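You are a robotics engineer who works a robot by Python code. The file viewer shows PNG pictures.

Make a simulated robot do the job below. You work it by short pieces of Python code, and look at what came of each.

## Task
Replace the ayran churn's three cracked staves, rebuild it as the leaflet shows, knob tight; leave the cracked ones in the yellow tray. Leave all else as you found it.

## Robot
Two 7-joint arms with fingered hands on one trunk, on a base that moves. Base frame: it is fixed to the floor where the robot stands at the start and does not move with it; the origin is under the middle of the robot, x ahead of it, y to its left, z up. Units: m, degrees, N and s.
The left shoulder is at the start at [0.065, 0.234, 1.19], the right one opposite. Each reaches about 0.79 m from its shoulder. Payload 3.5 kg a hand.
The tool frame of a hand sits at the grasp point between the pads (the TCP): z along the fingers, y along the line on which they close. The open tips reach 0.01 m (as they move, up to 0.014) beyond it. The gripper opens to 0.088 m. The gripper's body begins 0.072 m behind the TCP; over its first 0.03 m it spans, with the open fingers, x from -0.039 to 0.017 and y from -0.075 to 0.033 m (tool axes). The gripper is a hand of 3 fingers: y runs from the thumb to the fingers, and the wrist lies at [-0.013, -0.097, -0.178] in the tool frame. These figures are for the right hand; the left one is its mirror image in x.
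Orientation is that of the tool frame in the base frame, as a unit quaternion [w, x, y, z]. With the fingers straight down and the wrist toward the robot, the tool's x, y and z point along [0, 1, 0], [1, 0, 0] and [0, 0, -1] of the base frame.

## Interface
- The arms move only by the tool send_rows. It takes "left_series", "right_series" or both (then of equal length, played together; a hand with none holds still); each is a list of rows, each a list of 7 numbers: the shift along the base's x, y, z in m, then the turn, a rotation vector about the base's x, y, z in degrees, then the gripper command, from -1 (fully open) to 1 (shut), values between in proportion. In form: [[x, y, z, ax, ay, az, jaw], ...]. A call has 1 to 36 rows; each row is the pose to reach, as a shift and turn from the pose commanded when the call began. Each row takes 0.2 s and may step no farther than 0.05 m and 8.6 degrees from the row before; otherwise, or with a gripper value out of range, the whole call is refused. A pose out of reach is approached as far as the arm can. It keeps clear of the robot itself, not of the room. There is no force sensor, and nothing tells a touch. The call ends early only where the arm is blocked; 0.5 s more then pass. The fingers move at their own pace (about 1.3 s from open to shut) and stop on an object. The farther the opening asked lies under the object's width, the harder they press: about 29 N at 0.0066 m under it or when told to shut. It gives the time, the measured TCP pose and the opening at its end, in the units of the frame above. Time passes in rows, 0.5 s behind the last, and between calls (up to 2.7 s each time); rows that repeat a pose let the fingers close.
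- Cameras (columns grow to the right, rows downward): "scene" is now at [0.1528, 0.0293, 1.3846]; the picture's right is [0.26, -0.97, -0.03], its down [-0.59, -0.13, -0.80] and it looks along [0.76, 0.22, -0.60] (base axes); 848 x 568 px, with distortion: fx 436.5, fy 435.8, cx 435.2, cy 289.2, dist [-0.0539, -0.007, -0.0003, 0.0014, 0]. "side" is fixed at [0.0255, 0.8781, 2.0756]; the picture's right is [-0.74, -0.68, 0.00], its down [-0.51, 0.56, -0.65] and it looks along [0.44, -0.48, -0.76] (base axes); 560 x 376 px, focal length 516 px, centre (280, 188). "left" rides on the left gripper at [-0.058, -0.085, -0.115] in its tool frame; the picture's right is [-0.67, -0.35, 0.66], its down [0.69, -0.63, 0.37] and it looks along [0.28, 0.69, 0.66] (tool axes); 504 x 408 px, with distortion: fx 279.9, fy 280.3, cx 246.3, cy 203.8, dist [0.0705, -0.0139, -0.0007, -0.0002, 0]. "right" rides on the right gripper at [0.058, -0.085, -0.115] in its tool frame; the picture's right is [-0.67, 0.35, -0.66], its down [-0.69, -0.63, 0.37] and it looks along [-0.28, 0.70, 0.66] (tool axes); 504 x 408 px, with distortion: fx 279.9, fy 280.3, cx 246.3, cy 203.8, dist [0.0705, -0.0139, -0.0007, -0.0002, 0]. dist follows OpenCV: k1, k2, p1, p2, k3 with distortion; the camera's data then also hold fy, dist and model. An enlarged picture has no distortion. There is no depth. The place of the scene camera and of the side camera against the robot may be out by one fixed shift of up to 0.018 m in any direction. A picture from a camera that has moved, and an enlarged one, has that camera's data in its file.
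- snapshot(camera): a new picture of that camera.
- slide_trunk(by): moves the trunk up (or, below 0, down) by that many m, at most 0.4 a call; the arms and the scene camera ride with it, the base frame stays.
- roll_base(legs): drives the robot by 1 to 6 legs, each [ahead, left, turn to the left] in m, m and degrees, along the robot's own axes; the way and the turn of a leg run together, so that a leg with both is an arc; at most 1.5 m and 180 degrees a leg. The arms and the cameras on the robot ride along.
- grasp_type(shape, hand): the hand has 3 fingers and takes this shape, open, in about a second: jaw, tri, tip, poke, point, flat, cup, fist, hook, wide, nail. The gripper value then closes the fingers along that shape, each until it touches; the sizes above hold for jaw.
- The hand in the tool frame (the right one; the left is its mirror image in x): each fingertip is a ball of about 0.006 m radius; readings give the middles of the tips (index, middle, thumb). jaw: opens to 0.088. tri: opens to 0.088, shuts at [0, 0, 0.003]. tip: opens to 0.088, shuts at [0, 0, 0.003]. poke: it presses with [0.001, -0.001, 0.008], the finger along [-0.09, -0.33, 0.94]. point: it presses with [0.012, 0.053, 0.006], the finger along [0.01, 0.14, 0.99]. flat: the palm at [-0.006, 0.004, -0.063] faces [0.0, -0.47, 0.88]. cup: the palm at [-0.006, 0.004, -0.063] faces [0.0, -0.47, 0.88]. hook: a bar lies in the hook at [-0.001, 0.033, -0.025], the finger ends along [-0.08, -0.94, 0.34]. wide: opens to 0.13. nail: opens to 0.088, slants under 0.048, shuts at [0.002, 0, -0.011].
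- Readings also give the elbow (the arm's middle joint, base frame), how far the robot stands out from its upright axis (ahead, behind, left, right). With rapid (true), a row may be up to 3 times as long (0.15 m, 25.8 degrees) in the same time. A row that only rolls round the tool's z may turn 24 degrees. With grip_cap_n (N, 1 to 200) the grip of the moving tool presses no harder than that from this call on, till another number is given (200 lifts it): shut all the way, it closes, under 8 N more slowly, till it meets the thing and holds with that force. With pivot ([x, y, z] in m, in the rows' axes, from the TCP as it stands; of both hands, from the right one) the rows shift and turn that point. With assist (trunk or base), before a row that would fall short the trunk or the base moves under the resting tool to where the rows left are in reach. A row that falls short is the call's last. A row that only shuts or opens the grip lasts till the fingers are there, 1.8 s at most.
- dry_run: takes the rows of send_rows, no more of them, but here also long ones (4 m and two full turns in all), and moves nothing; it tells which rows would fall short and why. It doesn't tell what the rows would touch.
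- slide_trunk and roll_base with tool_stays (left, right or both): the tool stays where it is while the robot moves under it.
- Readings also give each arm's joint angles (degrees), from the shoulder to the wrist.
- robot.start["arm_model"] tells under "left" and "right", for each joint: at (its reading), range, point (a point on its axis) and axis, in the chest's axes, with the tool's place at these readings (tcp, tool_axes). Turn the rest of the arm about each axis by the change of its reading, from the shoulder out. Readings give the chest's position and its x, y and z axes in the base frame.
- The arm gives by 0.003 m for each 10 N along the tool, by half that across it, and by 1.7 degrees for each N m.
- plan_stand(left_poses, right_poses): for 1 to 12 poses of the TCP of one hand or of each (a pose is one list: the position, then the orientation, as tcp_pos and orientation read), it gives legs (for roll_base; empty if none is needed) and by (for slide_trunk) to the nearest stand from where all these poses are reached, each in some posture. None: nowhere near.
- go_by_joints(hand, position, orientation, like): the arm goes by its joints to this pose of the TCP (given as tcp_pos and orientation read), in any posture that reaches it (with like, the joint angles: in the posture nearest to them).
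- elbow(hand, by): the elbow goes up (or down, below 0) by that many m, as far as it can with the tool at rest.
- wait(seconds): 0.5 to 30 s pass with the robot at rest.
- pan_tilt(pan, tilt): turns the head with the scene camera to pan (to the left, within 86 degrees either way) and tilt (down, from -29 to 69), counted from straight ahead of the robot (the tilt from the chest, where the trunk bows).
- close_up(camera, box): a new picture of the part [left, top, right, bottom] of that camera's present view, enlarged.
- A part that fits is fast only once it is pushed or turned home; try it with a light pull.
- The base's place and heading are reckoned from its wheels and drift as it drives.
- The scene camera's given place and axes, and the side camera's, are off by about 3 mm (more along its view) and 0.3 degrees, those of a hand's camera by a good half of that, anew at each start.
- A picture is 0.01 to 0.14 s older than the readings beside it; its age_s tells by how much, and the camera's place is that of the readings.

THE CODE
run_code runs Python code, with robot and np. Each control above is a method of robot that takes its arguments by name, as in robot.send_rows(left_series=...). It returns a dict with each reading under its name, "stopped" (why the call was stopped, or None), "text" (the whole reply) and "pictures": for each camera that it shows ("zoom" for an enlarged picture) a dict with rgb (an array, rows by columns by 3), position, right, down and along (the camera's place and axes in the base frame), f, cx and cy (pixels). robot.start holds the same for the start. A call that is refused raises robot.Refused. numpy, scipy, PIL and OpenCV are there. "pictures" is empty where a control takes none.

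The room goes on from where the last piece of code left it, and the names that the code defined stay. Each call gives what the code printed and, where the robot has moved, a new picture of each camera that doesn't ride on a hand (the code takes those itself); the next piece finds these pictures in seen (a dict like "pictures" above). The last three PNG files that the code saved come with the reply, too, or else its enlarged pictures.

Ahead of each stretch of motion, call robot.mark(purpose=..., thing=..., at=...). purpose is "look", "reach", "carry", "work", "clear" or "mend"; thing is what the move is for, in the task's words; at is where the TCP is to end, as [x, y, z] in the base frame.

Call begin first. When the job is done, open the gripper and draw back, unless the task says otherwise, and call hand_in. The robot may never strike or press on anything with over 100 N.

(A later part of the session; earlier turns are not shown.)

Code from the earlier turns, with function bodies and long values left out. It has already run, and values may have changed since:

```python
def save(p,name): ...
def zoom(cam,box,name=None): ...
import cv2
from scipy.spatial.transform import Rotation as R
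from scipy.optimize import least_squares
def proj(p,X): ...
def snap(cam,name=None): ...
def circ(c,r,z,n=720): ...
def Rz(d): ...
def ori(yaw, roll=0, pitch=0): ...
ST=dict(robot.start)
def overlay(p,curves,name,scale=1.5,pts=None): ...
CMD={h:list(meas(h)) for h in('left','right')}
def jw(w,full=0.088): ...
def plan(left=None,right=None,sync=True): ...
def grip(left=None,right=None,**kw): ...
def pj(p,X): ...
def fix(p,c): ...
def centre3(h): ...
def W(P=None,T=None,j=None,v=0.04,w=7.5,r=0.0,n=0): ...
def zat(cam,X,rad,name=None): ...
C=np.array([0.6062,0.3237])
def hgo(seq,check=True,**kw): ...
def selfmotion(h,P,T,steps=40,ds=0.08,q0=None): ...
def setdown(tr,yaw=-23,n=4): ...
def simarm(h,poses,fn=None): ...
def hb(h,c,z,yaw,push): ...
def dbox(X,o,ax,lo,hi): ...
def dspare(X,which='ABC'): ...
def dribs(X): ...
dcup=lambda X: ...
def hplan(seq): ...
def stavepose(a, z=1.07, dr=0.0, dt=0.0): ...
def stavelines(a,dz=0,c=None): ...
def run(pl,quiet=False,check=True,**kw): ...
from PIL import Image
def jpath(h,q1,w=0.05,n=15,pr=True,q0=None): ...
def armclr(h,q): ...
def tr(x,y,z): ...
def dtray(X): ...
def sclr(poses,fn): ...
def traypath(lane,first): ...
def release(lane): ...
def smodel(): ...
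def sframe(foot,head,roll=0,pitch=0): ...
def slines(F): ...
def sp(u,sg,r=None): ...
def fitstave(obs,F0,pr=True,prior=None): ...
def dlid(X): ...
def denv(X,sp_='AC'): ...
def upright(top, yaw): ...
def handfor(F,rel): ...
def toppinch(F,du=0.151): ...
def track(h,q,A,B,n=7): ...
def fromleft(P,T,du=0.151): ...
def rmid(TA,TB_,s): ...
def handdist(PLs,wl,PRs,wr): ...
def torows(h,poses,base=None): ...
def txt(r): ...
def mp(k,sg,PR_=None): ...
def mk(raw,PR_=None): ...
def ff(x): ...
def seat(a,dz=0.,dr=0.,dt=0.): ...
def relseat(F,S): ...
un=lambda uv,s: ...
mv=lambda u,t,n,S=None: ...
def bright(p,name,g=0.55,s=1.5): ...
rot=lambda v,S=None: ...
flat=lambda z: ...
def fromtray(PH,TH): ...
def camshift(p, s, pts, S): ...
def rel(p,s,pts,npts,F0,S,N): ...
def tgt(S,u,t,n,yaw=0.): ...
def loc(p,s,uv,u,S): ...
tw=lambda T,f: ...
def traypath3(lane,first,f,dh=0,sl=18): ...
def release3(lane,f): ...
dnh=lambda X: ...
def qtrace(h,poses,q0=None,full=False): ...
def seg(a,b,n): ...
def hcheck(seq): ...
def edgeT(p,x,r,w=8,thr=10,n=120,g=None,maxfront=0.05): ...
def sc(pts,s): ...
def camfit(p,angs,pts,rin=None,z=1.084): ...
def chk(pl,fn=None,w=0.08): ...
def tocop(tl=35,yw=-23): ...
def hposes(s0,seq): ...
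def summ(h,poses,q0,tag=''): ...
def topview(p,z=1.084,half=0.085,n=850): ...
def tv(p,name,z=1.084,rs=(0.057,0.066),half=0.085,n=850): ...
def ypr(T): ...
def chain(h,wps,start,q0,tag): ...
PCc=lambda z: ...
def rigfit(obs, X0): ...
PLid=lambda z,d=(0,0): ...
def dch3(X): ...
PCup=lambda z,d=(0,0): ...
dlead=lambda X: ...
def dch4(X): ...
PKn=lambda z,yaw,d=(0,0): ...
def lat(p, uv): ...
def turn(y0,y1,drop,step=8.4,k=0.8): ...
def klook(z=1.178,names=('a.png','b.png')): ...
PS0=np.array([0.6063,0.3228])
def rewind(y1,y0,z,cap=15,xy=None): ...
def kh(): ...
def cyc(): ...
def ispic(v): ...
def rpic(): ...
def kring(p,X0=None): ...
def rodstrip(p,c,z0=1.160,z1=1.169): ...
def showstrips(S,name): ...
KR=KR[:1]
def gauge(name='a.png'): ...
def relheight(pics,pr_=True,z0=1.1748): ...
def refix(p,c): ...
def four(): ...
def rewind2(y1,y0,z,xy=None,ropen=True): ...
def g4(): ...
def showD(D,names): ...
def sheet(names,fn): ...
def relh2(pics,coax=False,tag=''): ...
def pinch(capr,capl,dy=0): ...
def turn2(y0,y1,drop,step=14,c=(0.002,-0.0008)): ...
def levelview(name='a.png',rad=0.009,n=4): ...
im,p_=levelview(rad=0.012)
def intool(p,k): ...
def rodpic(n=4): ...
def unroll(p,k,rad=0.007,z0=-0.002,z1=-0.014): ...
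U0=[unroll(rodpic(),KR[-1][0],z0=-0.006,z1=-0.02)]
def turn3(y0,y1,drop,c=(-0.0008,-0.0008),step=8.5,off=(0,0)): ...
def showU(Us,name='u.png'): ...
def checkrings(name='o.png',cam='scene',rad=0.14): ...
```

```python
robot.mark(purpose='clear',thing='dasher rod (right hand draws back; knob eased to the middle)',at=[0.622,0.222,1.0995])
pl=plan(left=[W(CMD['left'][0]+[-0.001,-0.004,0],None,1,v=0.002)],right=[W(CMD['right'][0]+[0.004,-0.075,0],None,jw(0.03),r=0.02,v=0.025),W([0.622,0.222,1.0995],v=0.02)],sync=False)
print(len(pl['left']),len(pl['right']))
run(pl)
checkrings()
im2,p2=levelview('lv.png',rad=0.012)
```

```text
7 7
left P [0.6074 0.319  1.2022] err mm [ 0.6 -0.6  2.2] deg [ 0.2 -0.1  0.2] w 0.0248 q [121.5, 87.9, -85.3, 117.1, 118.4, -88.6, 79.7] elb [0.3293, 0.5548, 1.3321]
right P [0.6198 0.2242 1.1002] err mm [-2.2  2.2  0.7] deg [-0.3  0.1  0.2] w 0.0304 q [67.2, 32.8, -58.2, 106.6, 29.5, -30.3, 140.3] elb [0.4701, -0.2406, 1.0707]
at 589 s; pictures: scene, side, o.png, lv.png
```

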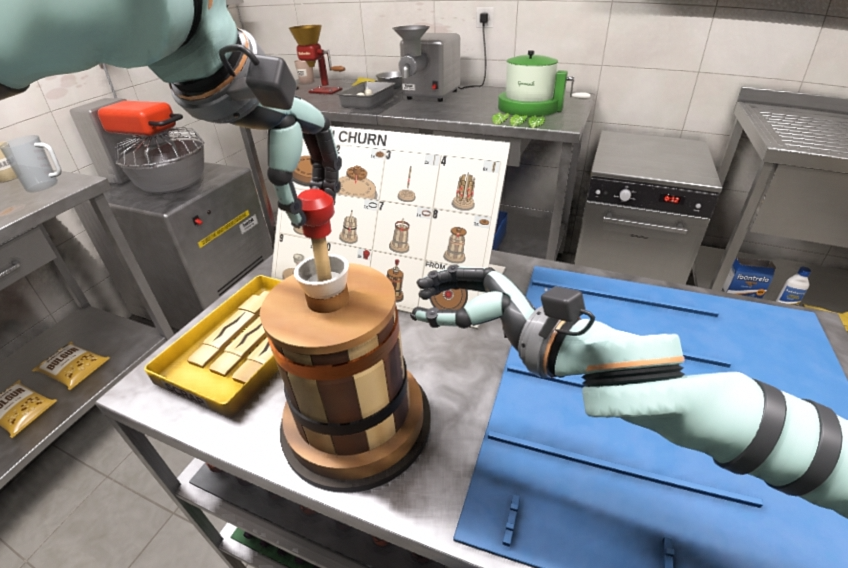

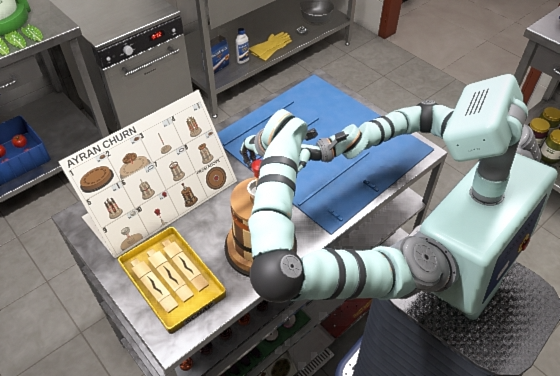

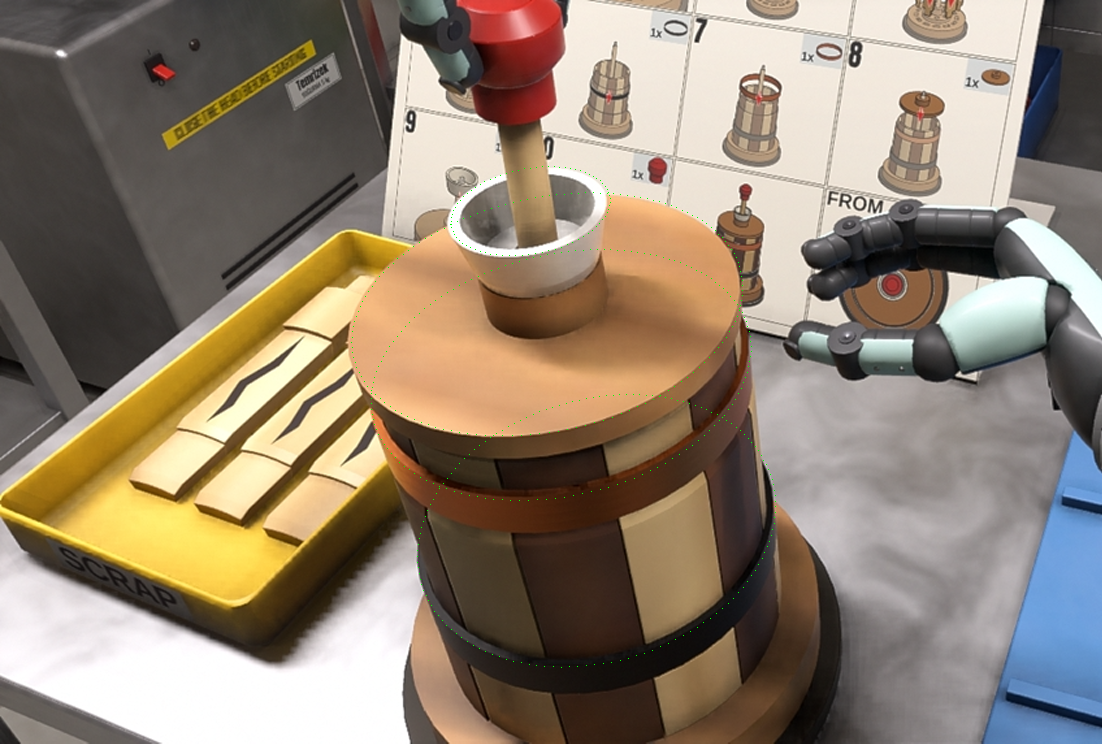

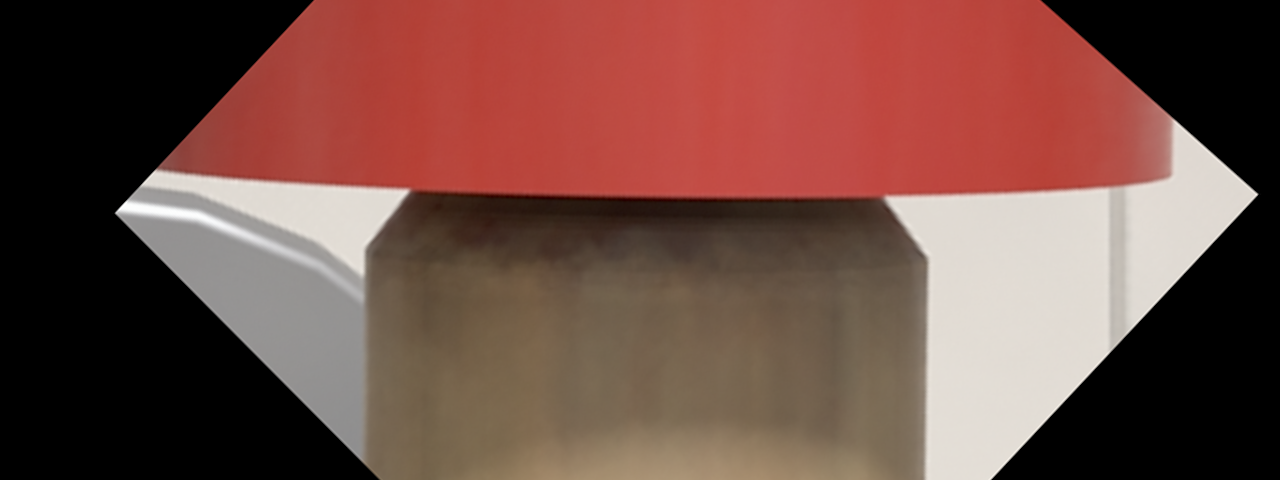

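```python
cands=[(k,v.shape) for k,v in globals().items() if isinstance(v,np.ndarray) and v.shape==(480,1280,3)]
print(cands)
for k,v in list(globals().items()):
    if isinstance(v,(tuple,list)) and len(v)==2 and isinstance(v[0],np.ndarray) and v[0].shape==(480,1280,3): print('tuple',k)
import os,glob,time
for f in sorted(glob.glob('*.png'),key=os.path.getmtime)[-14:]: print(f,Image.open(f).size,round(time.time()-os.path.getmtime(f)))
print(p2['position'])
```

```text
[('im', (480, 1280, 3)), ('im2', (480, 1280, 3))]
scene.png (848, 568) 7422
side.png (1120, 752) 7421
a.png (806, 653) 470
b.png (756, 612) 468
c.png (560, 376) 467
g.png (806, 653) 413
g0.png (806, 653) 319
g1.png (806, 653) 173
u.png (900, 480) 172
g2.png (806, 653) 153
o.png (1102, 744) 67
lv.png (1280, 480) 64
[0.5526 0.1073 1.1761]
at 589 s; pictures: none, as the robot has not moved
```

```python
g=lambda a:(255*(np.clip(a,0,255)/255)**0.7).astype('uint8')
Image.fromarray(np.vstack([g(im)[60:340],g(im2)[60:340]])).save('cmp.png')
def edges(a):
    L=a[...,2].astype(float)  # blue channel: background bright, knob and rod dark
    out={}
    # rod's right/left silhouettes by row
    rows=range(150,420); Rr=[];Ll=[]
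    for y in rows:
        s=cv2.GaussianBlur(L[y:y+1],(0,0),1.0)[0]; d=np.gradient(s)
        i=780+np.argmax(d[780:1000]); j=300+np.argmin(d[300:520])
        f=lambda i:i+0.5*(d[i-1]-d[i+1])/(d[i-1]-2*d[i]+d[i+1])
        Rr.append(f(i)); Ll.append(f(j))
    out['R']=np.array(Rr); out['L']=np.array(Ll); out['y']=np.array(rows)
    xs=list(range(200,340,20))+list(range(960,1160,20)); K=[]
    for x in xs:
        s=cv2.GaussianBlur(L[:,x-2:x+3].mean(1)[None],(0,0),1.0)[0]; d=np.gradient(s); i=130+np.argmax(d[130:210]); K.append((x,round(i+0.5*(d[i-1]-d[i+1])/(d[i-1]-2*d[i]+d[i+1]),1)))
    out['K']=K; return out
for a in(im,im2):
    e=edges(a); print(e['K']); print([(int(y),round(l,1),round(r,1)) for y,l,r in zip(e['y'][::6],e['L'][::6],e['R'][::6])][:26])
```

```text
[(200, np.float64(181.4)), (220, np.float64(160.0)), (240, np.float64(161.0)), (260, np.float64(161.8)), (280, np.float64(162.5)), (300, np.float64(162.8)), (320, np.float64(163.4)), (960, np.float64(168.1)), (980, np.float64(168.1)), (1000, np.float64(168.0)), (1020, np.float64(168.0)), (1040, np.float64(167.9)), (1060, np.float64(167.8)), (1080, np.float64(167.6)), (1100, np.float64(167.4)), (1120, np.float64(167.2)), (1140, np.float64(167.1))]
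[(150, np.float64(306.8), np.float64(969.4)), (156, np.float64(470.2), np.float64(872.9)), (162, np.float64(504.4), np.float64(942.0)), (168, np.float64(496.9), np.float64(937.4)), (174, np.float64(494.6), np.float64(940.1)), (180, np.float64(489.9), np.float64(944.6)), (186, np.float64(484.8), np.float64(949.1)), (192, np.float64(480.8), np.float64(953.5)), (198, np.float64(476.4), np.float64(958.1)), (204, np.float64(471.5), np.float64(962.4)), (210, np.float64(466.4), np.float64(967.5)), (216, np.float64(462.7), np.float64(970.7)), (222, np.float64(458.1), np.float64(976.1)), (228, np.float64(452.9), np.float64(980.1)), (234, np.float64(448.9), np.float64(984.5)), (240, np.float64(444.5), np.float64(989.5)), (246, np.float64(440.3), np.float64(993.7)), (252, np.float64(437.7), np.float64(997.3)), (258, np.float64(437.5), np.float64(997.7)), (264, np.float64(437.6), np.float64(997.7)), (270, np.float64(437.5), np.float64(998.0)), (276, np.float64(437.7), np.float64(997.8)), (282, np.float64(437.7), np.float64(997.9)), (288, np.float64(437.6), np.float64(997.9)), (294, np.float64(437.4), np.float64(997.7)), (300, np.float64(437.5), np.float64(997.6))]
[(200, np.float64(175.3)), (220, np.float64(177.1)), (240, np.float64(178.8)), (260, np.float64(180.3)), (280, np.float64(181.9)), (300, np.float64(183.1)), (320, np.float64(184.3)), (960, np.float64(194.1)), (980, np.float64(193.5)), (1000, np.float64(193.0)), (1020, np.float64(192.2)), (1040, np.float64(191.1)), (1060, np.float64(190.1)), (1080, np.float64(188.9)), (1100, np.float64(187.5)), (1120, np.float64(185.8)), (1140, np.float64(183.4))]
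[(150, np.float64(321.1), np.float64(981.2)), (156, np.float64(326.5), np.float64(934.1)), (162, np.float64(470.9), np.float64(895.0)), (168, np.float64(472.1), np.float64(887.5)), (174, np.float64(363.2), np.float64(889.9)), (180, np.float64(304.1), np.float64(886.9)), (186, np.float64(365.8), np.float64(889.6)), (192, np.float64(408.0), np.float64(987.0)), (198, np.float64(403.2), np.float64(884.7)), (204, np.float64(399.4), np.float64(887.2)), (210, np.float64(394.8), np.float64(892.1)), (216, np.float64(389.7), np.float64(896.5)), (222, np.float64(384.7), np.float64(900.3)), (228, np.float64(380.7), np.float64(905.7)), (234, np.float64(376.0), np.float64(909.7)), (240, np.float64(371.0), np.float64(914.1)), (246, np.float64(366.3), np.float64(918.3)), (252, np.float64(364.6), np.float64(922.9)), (258, np.float64(364.5), np.float64(927.1)), (264, np.float64(364.3), np.float64(927.7)), (270, np.float64(364.3), np.float64(927.6)), (276, np.float64(364.2), np.float64(927.4)), (282, np.float64(364.5), np.float64(927.3)), (288, np.float64(364.3), np.float64(927.1)), (294, np.float64(364.2), np.float64(927.3)), (300, np.float64(364.2), np.float64(927.2))]
at 589 s; pictures: cmp.png
```

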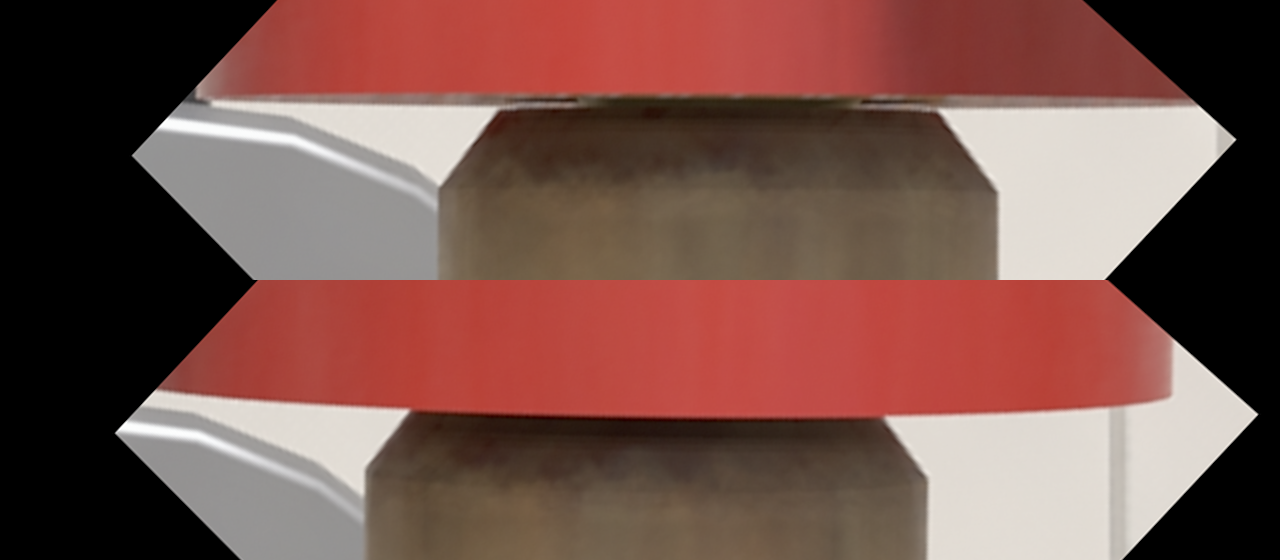

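```python
def unr(a,xc,r=281,y0=262,y1=400):
    th=np.radians(np.linspace(-70,70,700)); X,Y=np.meshgrid(xc+r*np.sin(th),np.arange(y0,y1))
    return cv2.remap(a.astype('float32'),X.astype('float32'),Y.astype('float32'),cv2.INTER_CUBIC)
Ua,Ub=unr(im,717.7),unr(im2,646)
o=[];pr=[]
for u in(Ua,Ub):
    gq=cv2.GaussianBlur(u.mean(2),(0,0),3); h=gq/cv2.GaussianBlur(gq,(0,0),40)-1; o.append(np.clip(128+h*2000,0,255)); s=u.mean(2).mean(0); pr.append(s/cv2.GaussianBlur(s[None],(0,0),30)[0]-1)
Image.fromarray(np.vstack(o).astype('uint8')).save('u.png')
cc=[(d/5,round(float(np.corrcoef(pr[0][max(0,-d):700-max(0,d)],pr[1][max(0,d):700-max(0,-d)])[0,1]),2)) for d in range(-300,301,10)]
print(cc)
z=zoom('scene',[380,150,440,210]); save(z,'leaf.png')
z=zat('right',np.r_[C,1.155],0.026); save(z,'rod.png')
```

```text
[(-60.0, -0.21), (-58.0, -0.23), (-56.0, -0.13), (-54.0, -0.03), (-52.0, 0.06), (-50.0, 0.16), (-48.0, 0.25), (-46.0, 0.23), (-44.0, 0.04), (-42.0, -0.21), (-40.0, -0.33), (-38.0, -0.24), (-36.0, -0.07), (-34.0, 0.03), (-32.0, 0.14), (-30.0, 0.23), (-28.0, 0.15), (-26.0, 0.01), (-24.0, -0.12), (-22.0, -0.19), (-20.0, -0.22), (-18.0, -0.19), (-16.0, -0.13), (-14.0, -0.02), (-12.0, 0.11), (-10.0, 0.18), (-8.0, 0.1), (-6.0, -0.06), (-4.0, -0.13), (-2.0, -0.01), (0.0, 0.26), (2.0, 0.43), (4.0, 0.47), (6.0, 0.34), (8.0, 0.12), (10.0, -0.12), (12.0, -0.2), (14.0, -0.17), (16.0, -0.23), (18.0, -0.3), (20.0, -0.31), (22.0, -0.25), (24.0, -0.13), (26.0, 0.07), (28.0, 0.23), (30.0, 0.24), (32.0, 0.1), (34.0, -0.06), (36.0, -0.15), (38.0, -0.25), (40.0, -0.23), (42.0, -0.03), (44.0, 0.21), (46.0, 0.36), (48.0, 0.28), (50.0, 0.03), (52.0, -0.31), (54.0, -0.43), (56.0, -0.17), (58.0, 0.15), (60.0, 0.28)]
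at 589 s; pictures: u.png, leaf.png, rod.png
```

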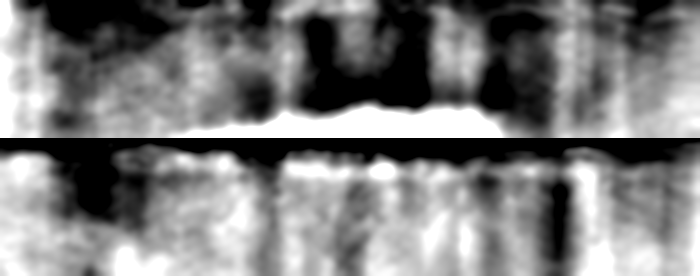

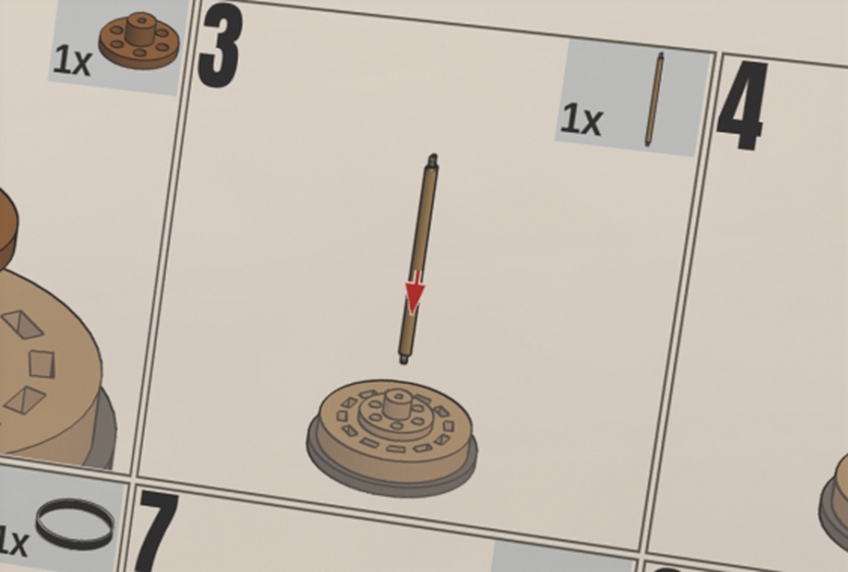

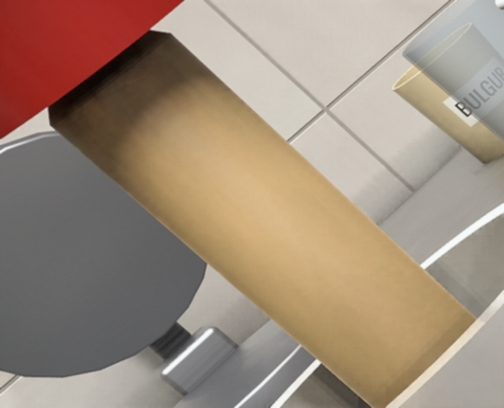

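```python
print('PS0',PS0,'CMD',CMD['left'][0],centre3('left'))
c=np.r_[0.0013,-0.0012,0.0]
Tn=R.from_euler('x',-3.6,degrees=True).as_matrix()@CMD['left'][1]
K0=np.r_[C+[0.0005,0.0003],CMD['left'][0][2]]
Pn=K0-Tn@c
Tm=R.from_euler('x',-1.8,degrees=True).as_matrix()@CMD['left'][1]
Pm=(CMD['left'][0]+Pn)/2
print(Pn)
robot.mark(purpose='mend',thing='dasher (set upright and flat on the bottom)',at=list(Pn))
run({'left':[(CMD['left'][0]+[0,0,0.003],CMD['left'][1],1),(Pm+[0,0,0.004],Tm,1),(Pn+[0,0,0.004],Tn,1),(Pn+[0,0,0.0015],Tn,1),(Pn-[0,0,0.001],Tn,1)]})
print(centre3('left'))
checkrings(); im3,p3=levelview('lv.png',rad=0.013)
```

```text
PS0 [0.6063 0.3228] CMD [0.6068 0.3196 1.2   ] (array([-0.0006, -0.0014]), np.float64(0.021255079383543162))
[0.6078 0.3226 1.2001]
left P [0.6058 0.3231 1.2012] err mm [-2.   0.5  2.1] deg [0.1 0.  0. ] w 0.0251 q [119.8, 90.0, -84.3, 117.0, 118.7, -84.9, 77.5] elb [0.3172, 0.5628, 1.3249]
right P [0.6197 0.2242 1.1004] err mm [-2.3  2.2  0.9] deg [-0.4  0.2  0.1] w 0.0304 q [67.2, 32.8, -58.2, 106.7, 29.6, -30.4, 140.3] elb [0.4701, -0.2406, 1.0707]
(array([-0.0019, -0.0008]), np.float64(0.021866353348274057))
at 590 s; pictures: scene, side, o.png, lv.png
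```

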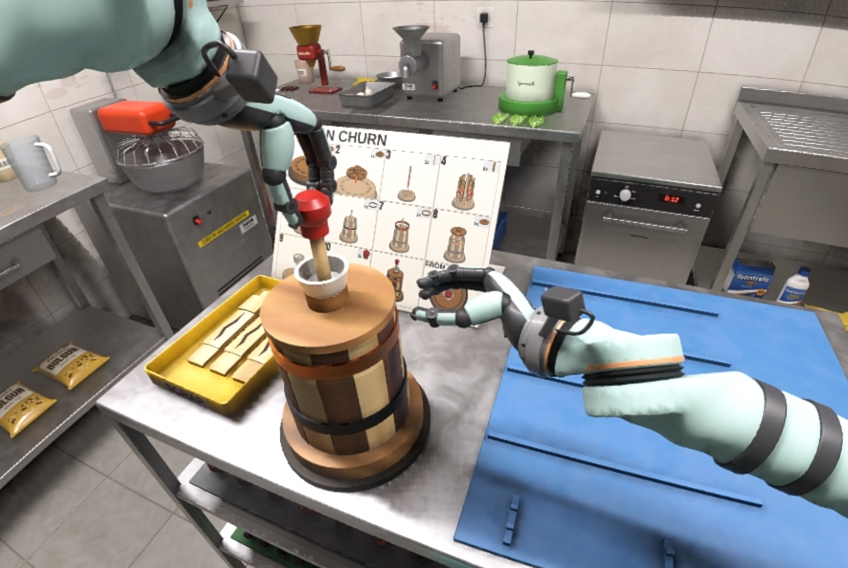

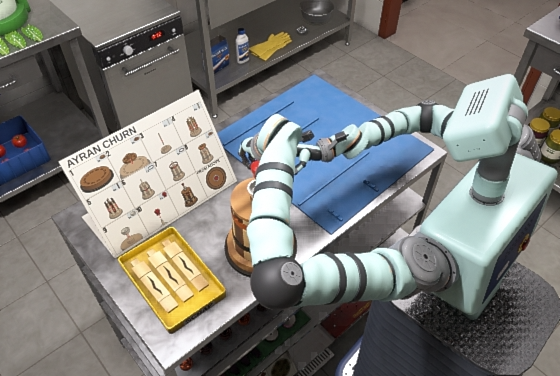

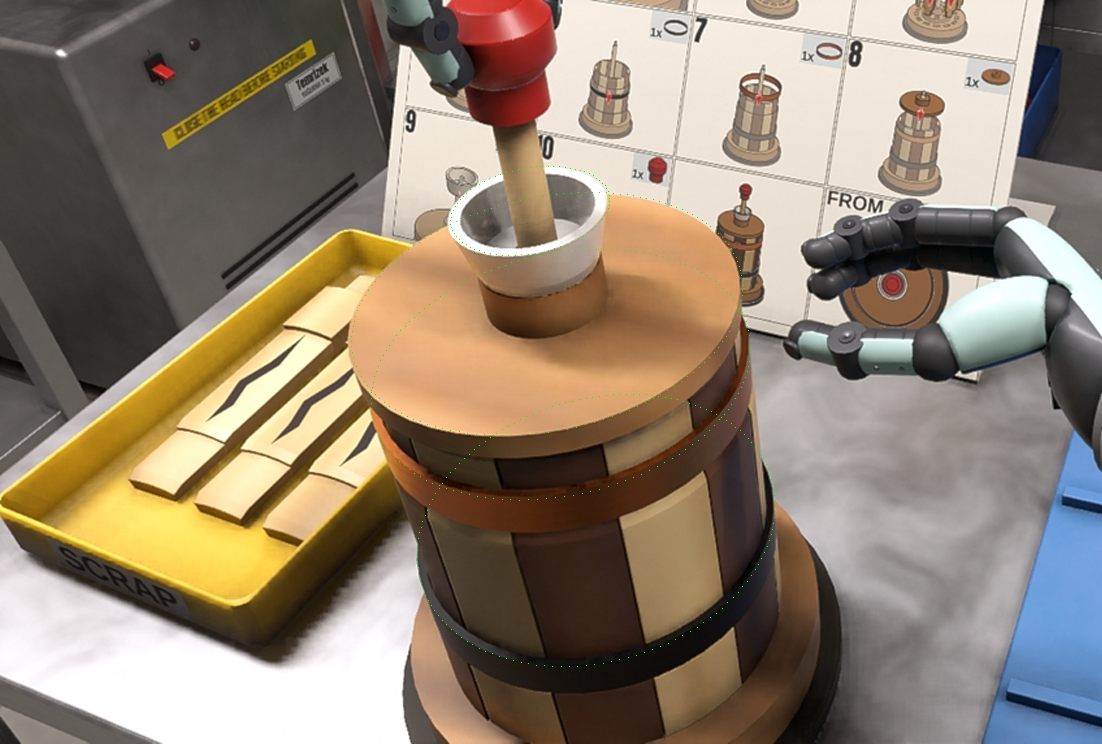

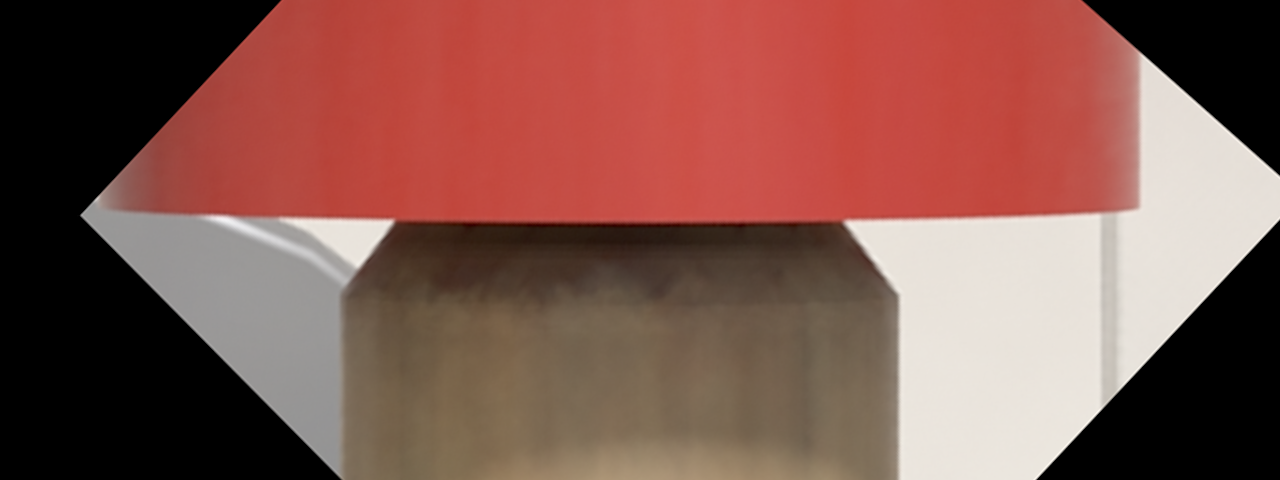

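```python
def gapfit(a,p,tag=''):
    L=a[...,2].astype(float); Rd=a[...,0].astype(float)-a[...,1]
    sub=lambda d,i:i+0.5*(d[i-1]-d[i+1])/(d[i-1]-2*d[i]+d[i+1])
    red=(Rd>45); 
    # rod silhouettes low down
    cols=np.where(red[:200].sum(0)>3)[0]; 
    yb=np.where(red[:,560:720].mean(1)>0.5)[0].max()
    def sil(y):
        s=cv2.GaussianBlur(L[y:y+1],(0,0),1.2)[0]; d=np.gradient(s); ok=cv2.erode((a[y:y+1].sum(2)>5).astype('uint8'),np.ones((1,15)))[0]>0; d=d*ok
        i=700+np.argmax(d[700:1100]); j=230+np.argmin(d[230:600]); return sub(d,j),sub(d,i)
    ys=np.arange(yb+12,min(yb+150,470)); E=np.array([sil(y) for y in ys]); cor=[]
    for k,sg in((0,1),(1,-1)):
        f=lambda x:x[0]+x[3]*(ys-x[1])+sg*x[2]*np.maximum(x[1]-ys,0)-E[:,k]
        s=least_squares(f,[E[-1,k],yb+70,0.75,0],loss='cauchy',f_scale=0.7); cor.append(s.x)
    xc=(cor[0][0]+cor[1][0])/2; yc=(cor[0][1]+cor[1][1])/2; sc=(cor[1][0]-cor[0][0])/14.0
    xs=np.arange(int(xc-505),int(xc+505),6); P=[]
    for x in xs:
        if x<3 or x>1275: continue
        s=cv2.GaussianBlur(Rd[:,x-2:x+3].mean(1)[None],(0,0),1.2)[0]; d=np.gradient(s); i=yb-50+np.argmin(d[yb-50:yb+20])
        if a[i-8,x].sum()>5 and a[i+8,x].sum()>5 and abs(x-xc)>0: P.append((x,sub(d,i)))
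    P=np.array(P); d0=np.linalg.norm(p['position'][:2]-C)*1000*40; ycam=(1.180-p['position'][2])*40000
    def rim(x):
        ph=np.linspace(-1.5,1.5,600); r=x[3]; X=r*np.sin(ph); D=r*np.cos(ph); k=d0/(d0-D)
        return np.interp(P[:,0],xc+X*k,ycam+(x[0]+D*x[1]+X*x[2]-ycam)*k)-P[:,1]
    s=least_squares(lambda x:rim([x[0],x[1],x[2],13.0*sc]),[yb-10,0.02,0],loss='cauchy',f_scale=0.5,x_scale=[1,.002,.002])
    g=(yc-s.x[0])/sc-2.0
    print(tag,'gap mm %.3f'%g,'knob z %.4f'%(1.180-s.x[0]/40000),'lean to cam %.2f right %.2f deg'%(np.degrees(s.x[1]),np.degrees(s.x[2])),'xc %.1f'%xc,'scale %.2f'%sc,'slopes',np.round([cor[0][2],cor[1][2]],3),'res %.2f'%np.median(np.abs(s.fun)))
    return g
for a,t in((im,'before'),(im2,'after'),(im3,'upright')): gapfit(a,p2,t)
```

```text
before gap mm 0.278 knob z 1.1760 lean to cam -0.61 right 0.25 deg xc 717.7 scale 40.01 slopes [0.751 0.737] res 0.17
after gap mm 0.278 knob z 1.1759 lean to cam 3.52 right 0.84 deg xc 645.9 scale 40.25 slopes [0.786 0.743] res 0.20
upright gap mm 0.278 knob z 1.1749 lean to cam 1.60 right 0.04 deg xc 619.1 scale 39.93 slopes [0.78  0.755] res 0.23
at 590 s; pictures: none, as the robot has not moved
```

```python
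pics=four(); relh2(pics)
for p_,n in zip(pics,['a.png','b.png','c.png']): save(p_,n)
```

```text
 knob - cup mm [-0.1  -2.25 40.77] radii [26.82 12.5  26.76 14.46 27.24 12.63 27.11 12.67] 0.037
at 590 s; pictures: a.png, b.png, c.png
```

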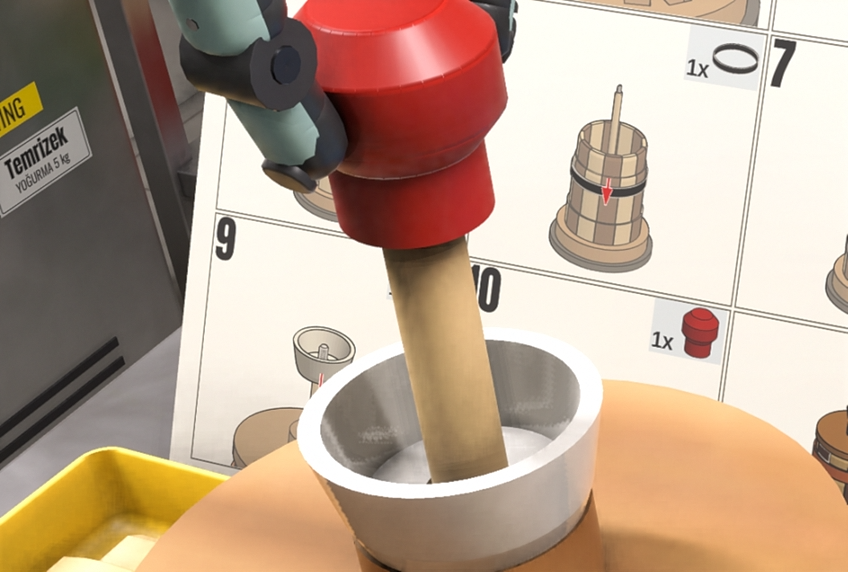

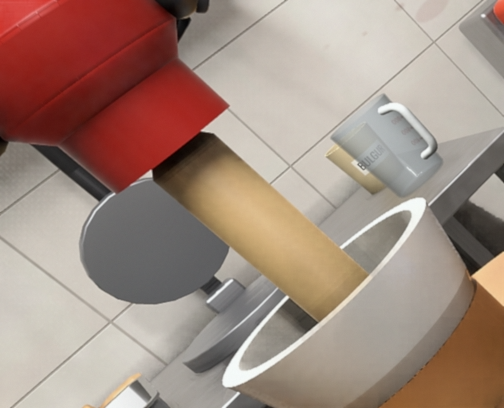

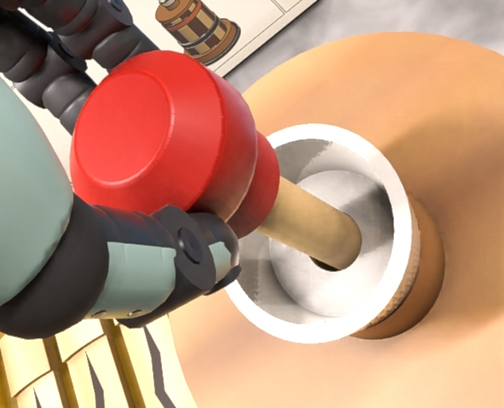

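```python
P=CMD['left'][0].copy(); T=CMD['left'][1].copy()
robot.mark(purpose='mend',thing='dasher (set upright and flat on the bottom)',at=list(P+[0,0.003,-0.002]))
run({'left':[(P+[0,0.0005,0.003],T,1),(P+[0,0.003,0.003],T,1),(P+[0,0.003,0.0005],T,1),(P+[0,0.003,-0.002],T,1)]})
print(centre3('left'))
im4,p4=levelview('lv.png',rad=0.014); gapfit(im4,p4); pics=four(); relh2(pics); save(pics[0],'a.png'); save(pics[2],'c.png')
```

```text
left P [0.607  0.3256 1.1994] err mm [-0.8 -0.   2.3] deg [ 0.1 -0.1  0. ] w 0.0271 q [119.3, 90.4, -84.2, 117.0, 118.4, -84.5, 76.9] elb [0.3152, 0.5654, 1.3229]
right P [0.6196 0.2238 1.1004] err mm [-2.4  1.8  0.9] deg [-0.3  0.1  0.2] w 0.0304 q [67.2, 32.8, -58.2, 106.6, 29.6, -30.3, 140.3] elb [0.4701, -0.2406, 1.0707]
(array([-0.0003, -0.0005]), np.float64(0.020774817810309095))
 gap mm 0.229 knob z 1.1741 lean to cam -0.23 right -0.12 deg xc 621.6 scale 39.61 slopes [0.784 0.756] res 0.18
 knob - cup mm [ 0.02 -0.4  40.28] radii [26.81 12.63 26.85 12.63 27.12 12.65 27.2  12.9 ] 0.044
at 591 s; pictures: scene, side, lv.png, a.png, c.png
```

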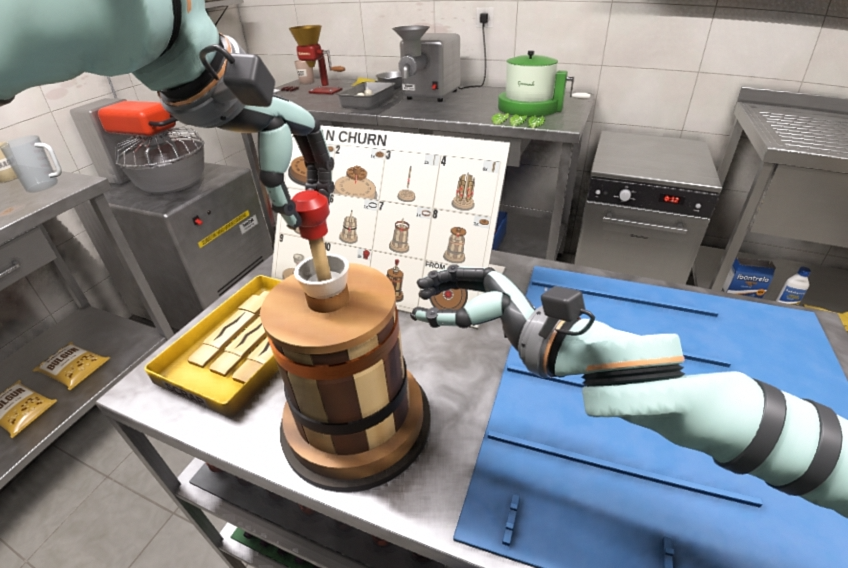

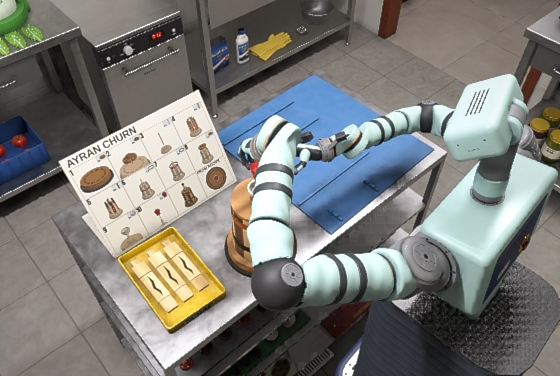

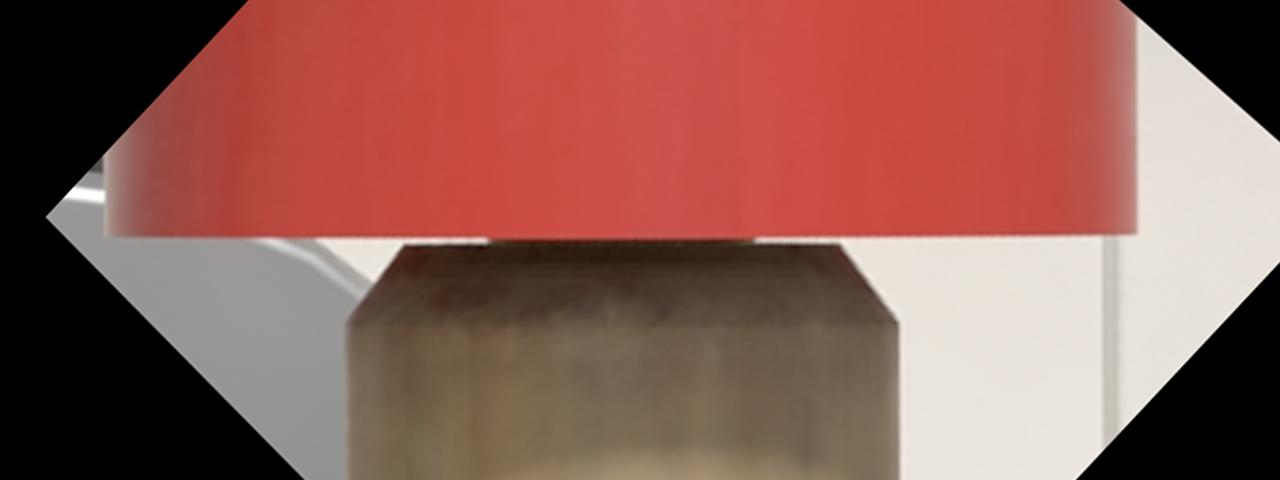

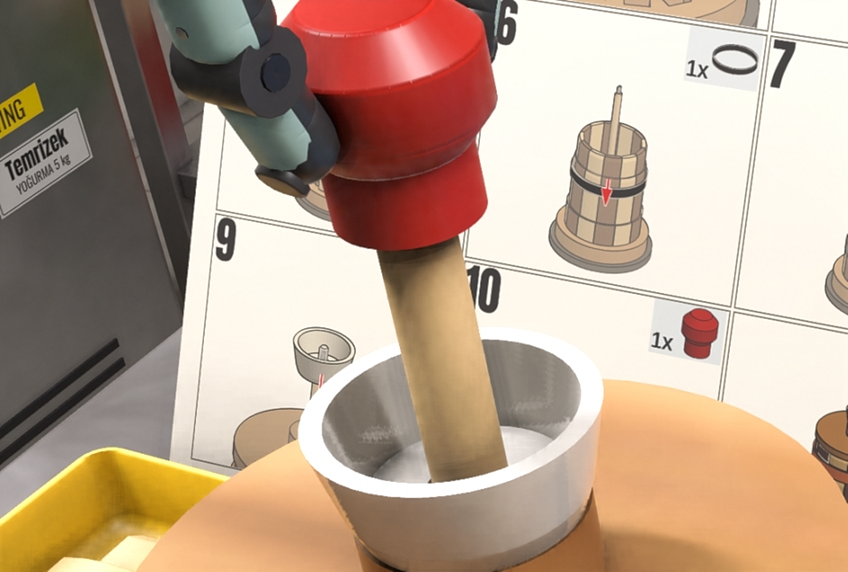

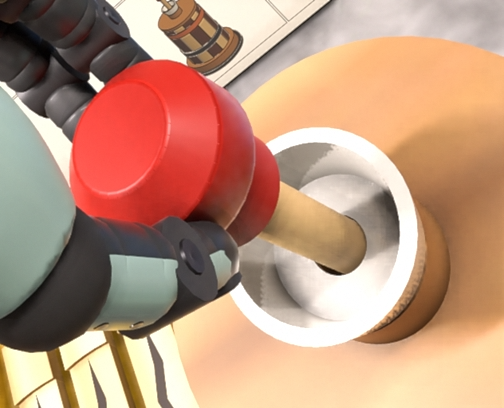

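```python
def pturn(ang,drop,c=(-0.0008,-0.0009,0.003),step=8.0,pre=0.0):
    c=np.array(c); P,T=CMD['left'][0].copy(),CMD['left'][1].copy(); pv=P+T@c; out=[]
    if pre: out.append((P-[0,0,pre],T,1)); pv=pv-[0,0,pre]
    n=int(np.ceil(abs(ang)/step))
    for i in range(n):
        Ti=Rz(ang*(i+1)/n)@T; out.append((pv-Ti@c-[0,0,drop*(i+1)/n],Ti,1))
    run({'left':out}); print(centre3('left'))
robot.mark(purpose='work',thing='knob (screw it tight, dasher pressed on the bottom)',at=list(CMD['left'][0]-[0,0,0.004]))
pturn(-30,0.001,pre=0.003)
im5,p5=levelview('lv.png',rad=0.014); gapfit(im5,p5); pics=four(); relh2(pics); save(pics[0],'a.png'); save(pics[2],'c.png')
```

```text
left P [0.6076 0.3247 1.1973] err mm [-0.5 -0.3  4.2] deg [-0.2 -0.3  0.7] w 0.027 q [110.3, 91.8, -77.8, 109.5, 133.1, -75.2, 33.4] elb [0.3191, 0.5722, 1.3035]
right P [0.6195 0.2241 1.1004] err mm [-2.5  2.1  0.9] deg [-0.3  0.1  0.2] w 0.0304 q [67.2, 32.8, -58.2, 106.5, 29.6, -30.3, 140.3] elb [0.4701, -0.2406, 1.0707]
(array([-0.0032, -0.0007]), np.float64(0.021065102995829487))
 gap mm 0.247 knob z 1.1753 lean to cam 0.32 right -0.12 deg xc 597.6 scale 40.14 slopes [0.762 0.753] res 0.30
 knob - cup mm [ 0.01 -0.39 40.01] radii [26.9  12.6  27.1  46.93 27.21 12.79] 0.037
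at 593 s; pictures: scene, side, lv.png, a.png, c.png
```

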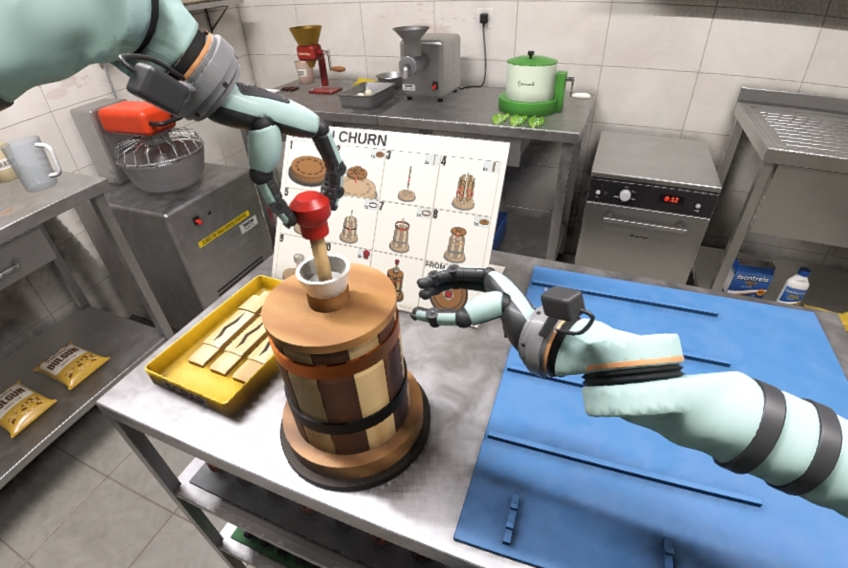

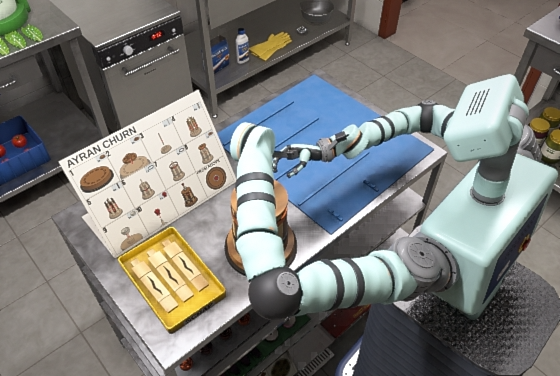

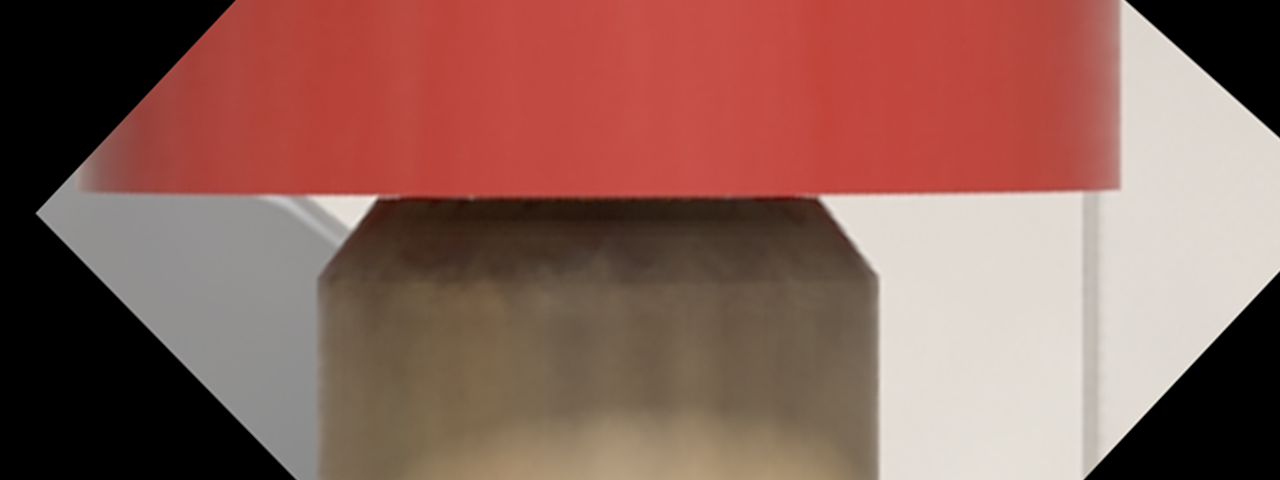

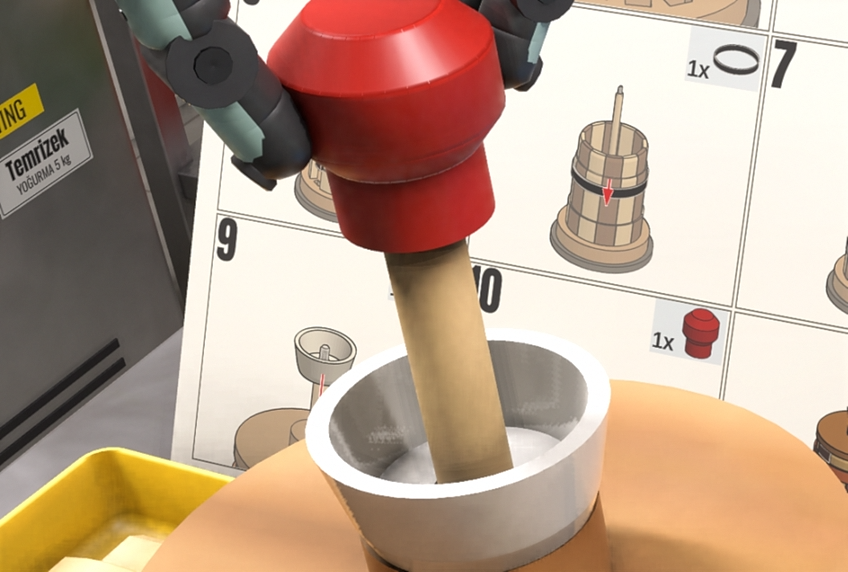

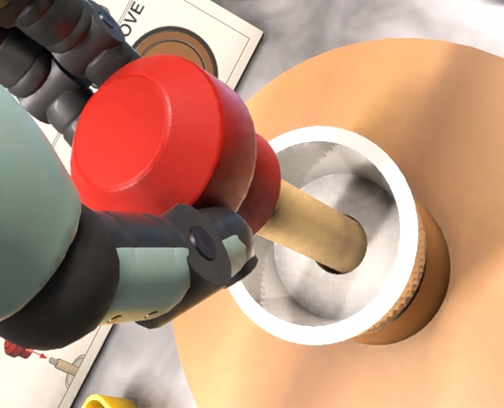

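```python
def unr2(a,xc,r,y0,y1,amax=65):
    th=np.radians(np.linspace(-amax,amax,amax*8)); d0=220*40; X,Y=np.meshgrid(xc+r*np.sin(th)*d0/(d0-r*np.cos(th)),np.arange(y0,y1))
    return cv2.remap(a.astype('float32'),X.astype('float32'),Y.astype('float32'),cv2.INTER_CUBIC)
def enh(u,s1=3,s2=25,k=3500):
    gq=cv2.GaussianBlur(u.mean(2),(0,0),s1); h=gq/cv2.GaussianBlur(gq,(0,0),s2)-1; return h,np.clip(128+h*k,0,255)
A=[unr2(im4,621.6,515,236-190,236-10),unr2(im5,597.6,522,190-190,190-10)]
B=[unr2(im4,621.6,277,335,478),unr2(im5,597.6,281,289,432)]
Image.fromarray(np.hstack([np.vstack([enh(u,k=6000)[1] for u in A]),np.vstack([np.pad(enh(u)[1],((0,37),(0,0))) for u in B])]).astype('uint8')).save('u.png')
for nm,X in(('knob',A),('rod',B)):
    h=[enh(u)[0] for u in X]; n=h[0].shape[1]
    print(nm,[(d/4,round(float(np.corrcoef(h[0][10:-10,max(0,-d):n-max(0,d)].ravel(),h[1][10:-10,max(0,d):n-max(0,-d)].ravel())[0,1]),2)) for d in range(-160,41,8)])
```

```text
knob [(-40.0, 0.06), (-38.0, 0.07), (-36.0, 0.07), (-34.0, 0.09), (-32.0, 0.04), (-30.0, -0.06), (-28.0, -0.14), (-26.0, -0.2), (-24.0, -0.22), (-22.0, -0.2), (-20.0, -0.15), (-18.0, -0.12), (-16.0, -0.19), (-14.0, -0.3), (-12.0, -0.4), (-10.0, -0.37), (-8.0, -0.25), (-6.0, -0.12), (-4.0, -0.0), (-2.0, 0.11), (0.0, 0.22), (2.0, 0.26), (4.0, 0.33), (6.0, 0.44), (8.0, 0.62), (10.0, 0.85)]
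rod [(-40.0, 0.14), (-38.0, 0.1), (-36.0, 0.1), (-34.0, 0.13), (-32.0, 0.19), (-30.0, 0.25), (-28.0, 0.26), (-26.0, 0.2), (-24.0, 0.11), (-22.0, 0.09), (-20.0, 0.14), (-18.0, 0.24), (-16.0, 0.35), (-14.0, 0.39), (-12.0, 0.31), (-10.0, 0.16), (-8.0, 0.05), (-6.0, 0.08), (-4.0, 0.27), (-2.0, 0.53), (0.0, 0.72), (2.0, 0.74), (4.0, 0.61), (6.0, 0.38), (8.0, 0.18), (10.0, 0.08)]
at 593 s; pictures: u.png
```

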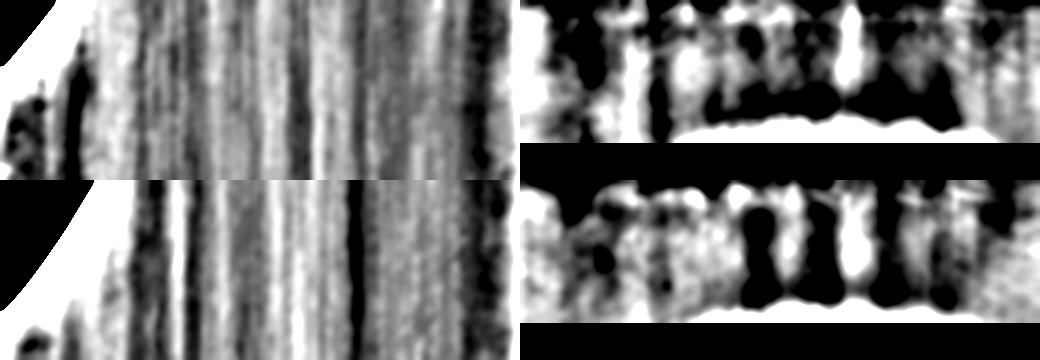

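```python
def avgpic(fn,n=4):
    ps=[fn() for i in range(n)]; p=dict(ps[0]); p['rgb']=np.mean([np.asarray(a['rgb']).astype(float) for a in ps],0); return p
uvk=proj(fix(snap('left'),'left'),np.r_[C,1.205])[0]; BK=[uvk[0]-52,uvk[1]-42,uvk[0]+52,uvk[1]+42]; print(BK)
LK=[avgpic(lambda:fix(zoom('left',BK),'left'))]
SK=[avgpic(lambda:fix(zoom('scene',[270,175,360,235]),'scene'))]
robot.mark(purpose='work',thing='knob (screw it tight, dasher pressed on the bottom)',at=list(CMD['left'][0]-[0,0,0.0015]))
pturn(-24,0.0015,c=(-0.002,-0.0009,0.003))
LK.append(avgpic(lambda:fix(zoom('left',BK),'left'))); SK.append(avgpic(lambda:fix(zoom('scene',[270,175,360,235]),'scene')))
LF=[avgpic(lambda:fix(snap('left'),'left'))]
im6,p6=levelview('lv.png',rad=0.014); gapfit(im6,p6)
Image.fromarray(np.vstack([np.hstack([np.clip(p['rgb'],0,255) for p in LK]),np.hstack([np.repeat(enh(p['rgb'],2,20,3000)[1][...,None],3,2) for p in LK])]).astype('uint8')).save('a.png')
Image.fromarray(np.hstack([np.clip(p['rgb'],0,255) for p in SK]).astype('uint8')).save('b.png')
```

```text
[np.float64(200.63337454896327), np.float64(210.39291316402586), np.float64(304.6333745489633), np.float64(294.39291316402586)]
left P [0.6079 0.3239 1.1981] err mm [-0.6 -0.2  6.5] deg [-0.3 -0.4  0.5] w 0.0276 q [107.4, 88.5, -77.0, 99.9, 152.0, -81.0, 2.6] elb [0.3331, 0.5647, 1.3002]
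right P [0.6203 0.2224 1.1009] err mm [-1.7  0.4  1.4] deg [-0.3  0.2  0. ] w 0.0304 q [67.4, 32.9, -58.2, 106.7, 29.8, -30.4, 140.4] elb [0.4727, -0.2403, 1.0694]
(array([-0.0011, -0.0007]), np.float64(0.021278455772503944))
 gap mm 0.260 knob z 1.1753 lean to cam 0.31 right -0.10 deg xc 577.1 scale 39.60 slopes [0.76  0.747] res 0.32
at 594 s; pictures: scene, side, lv.png, a.png, b.png
```

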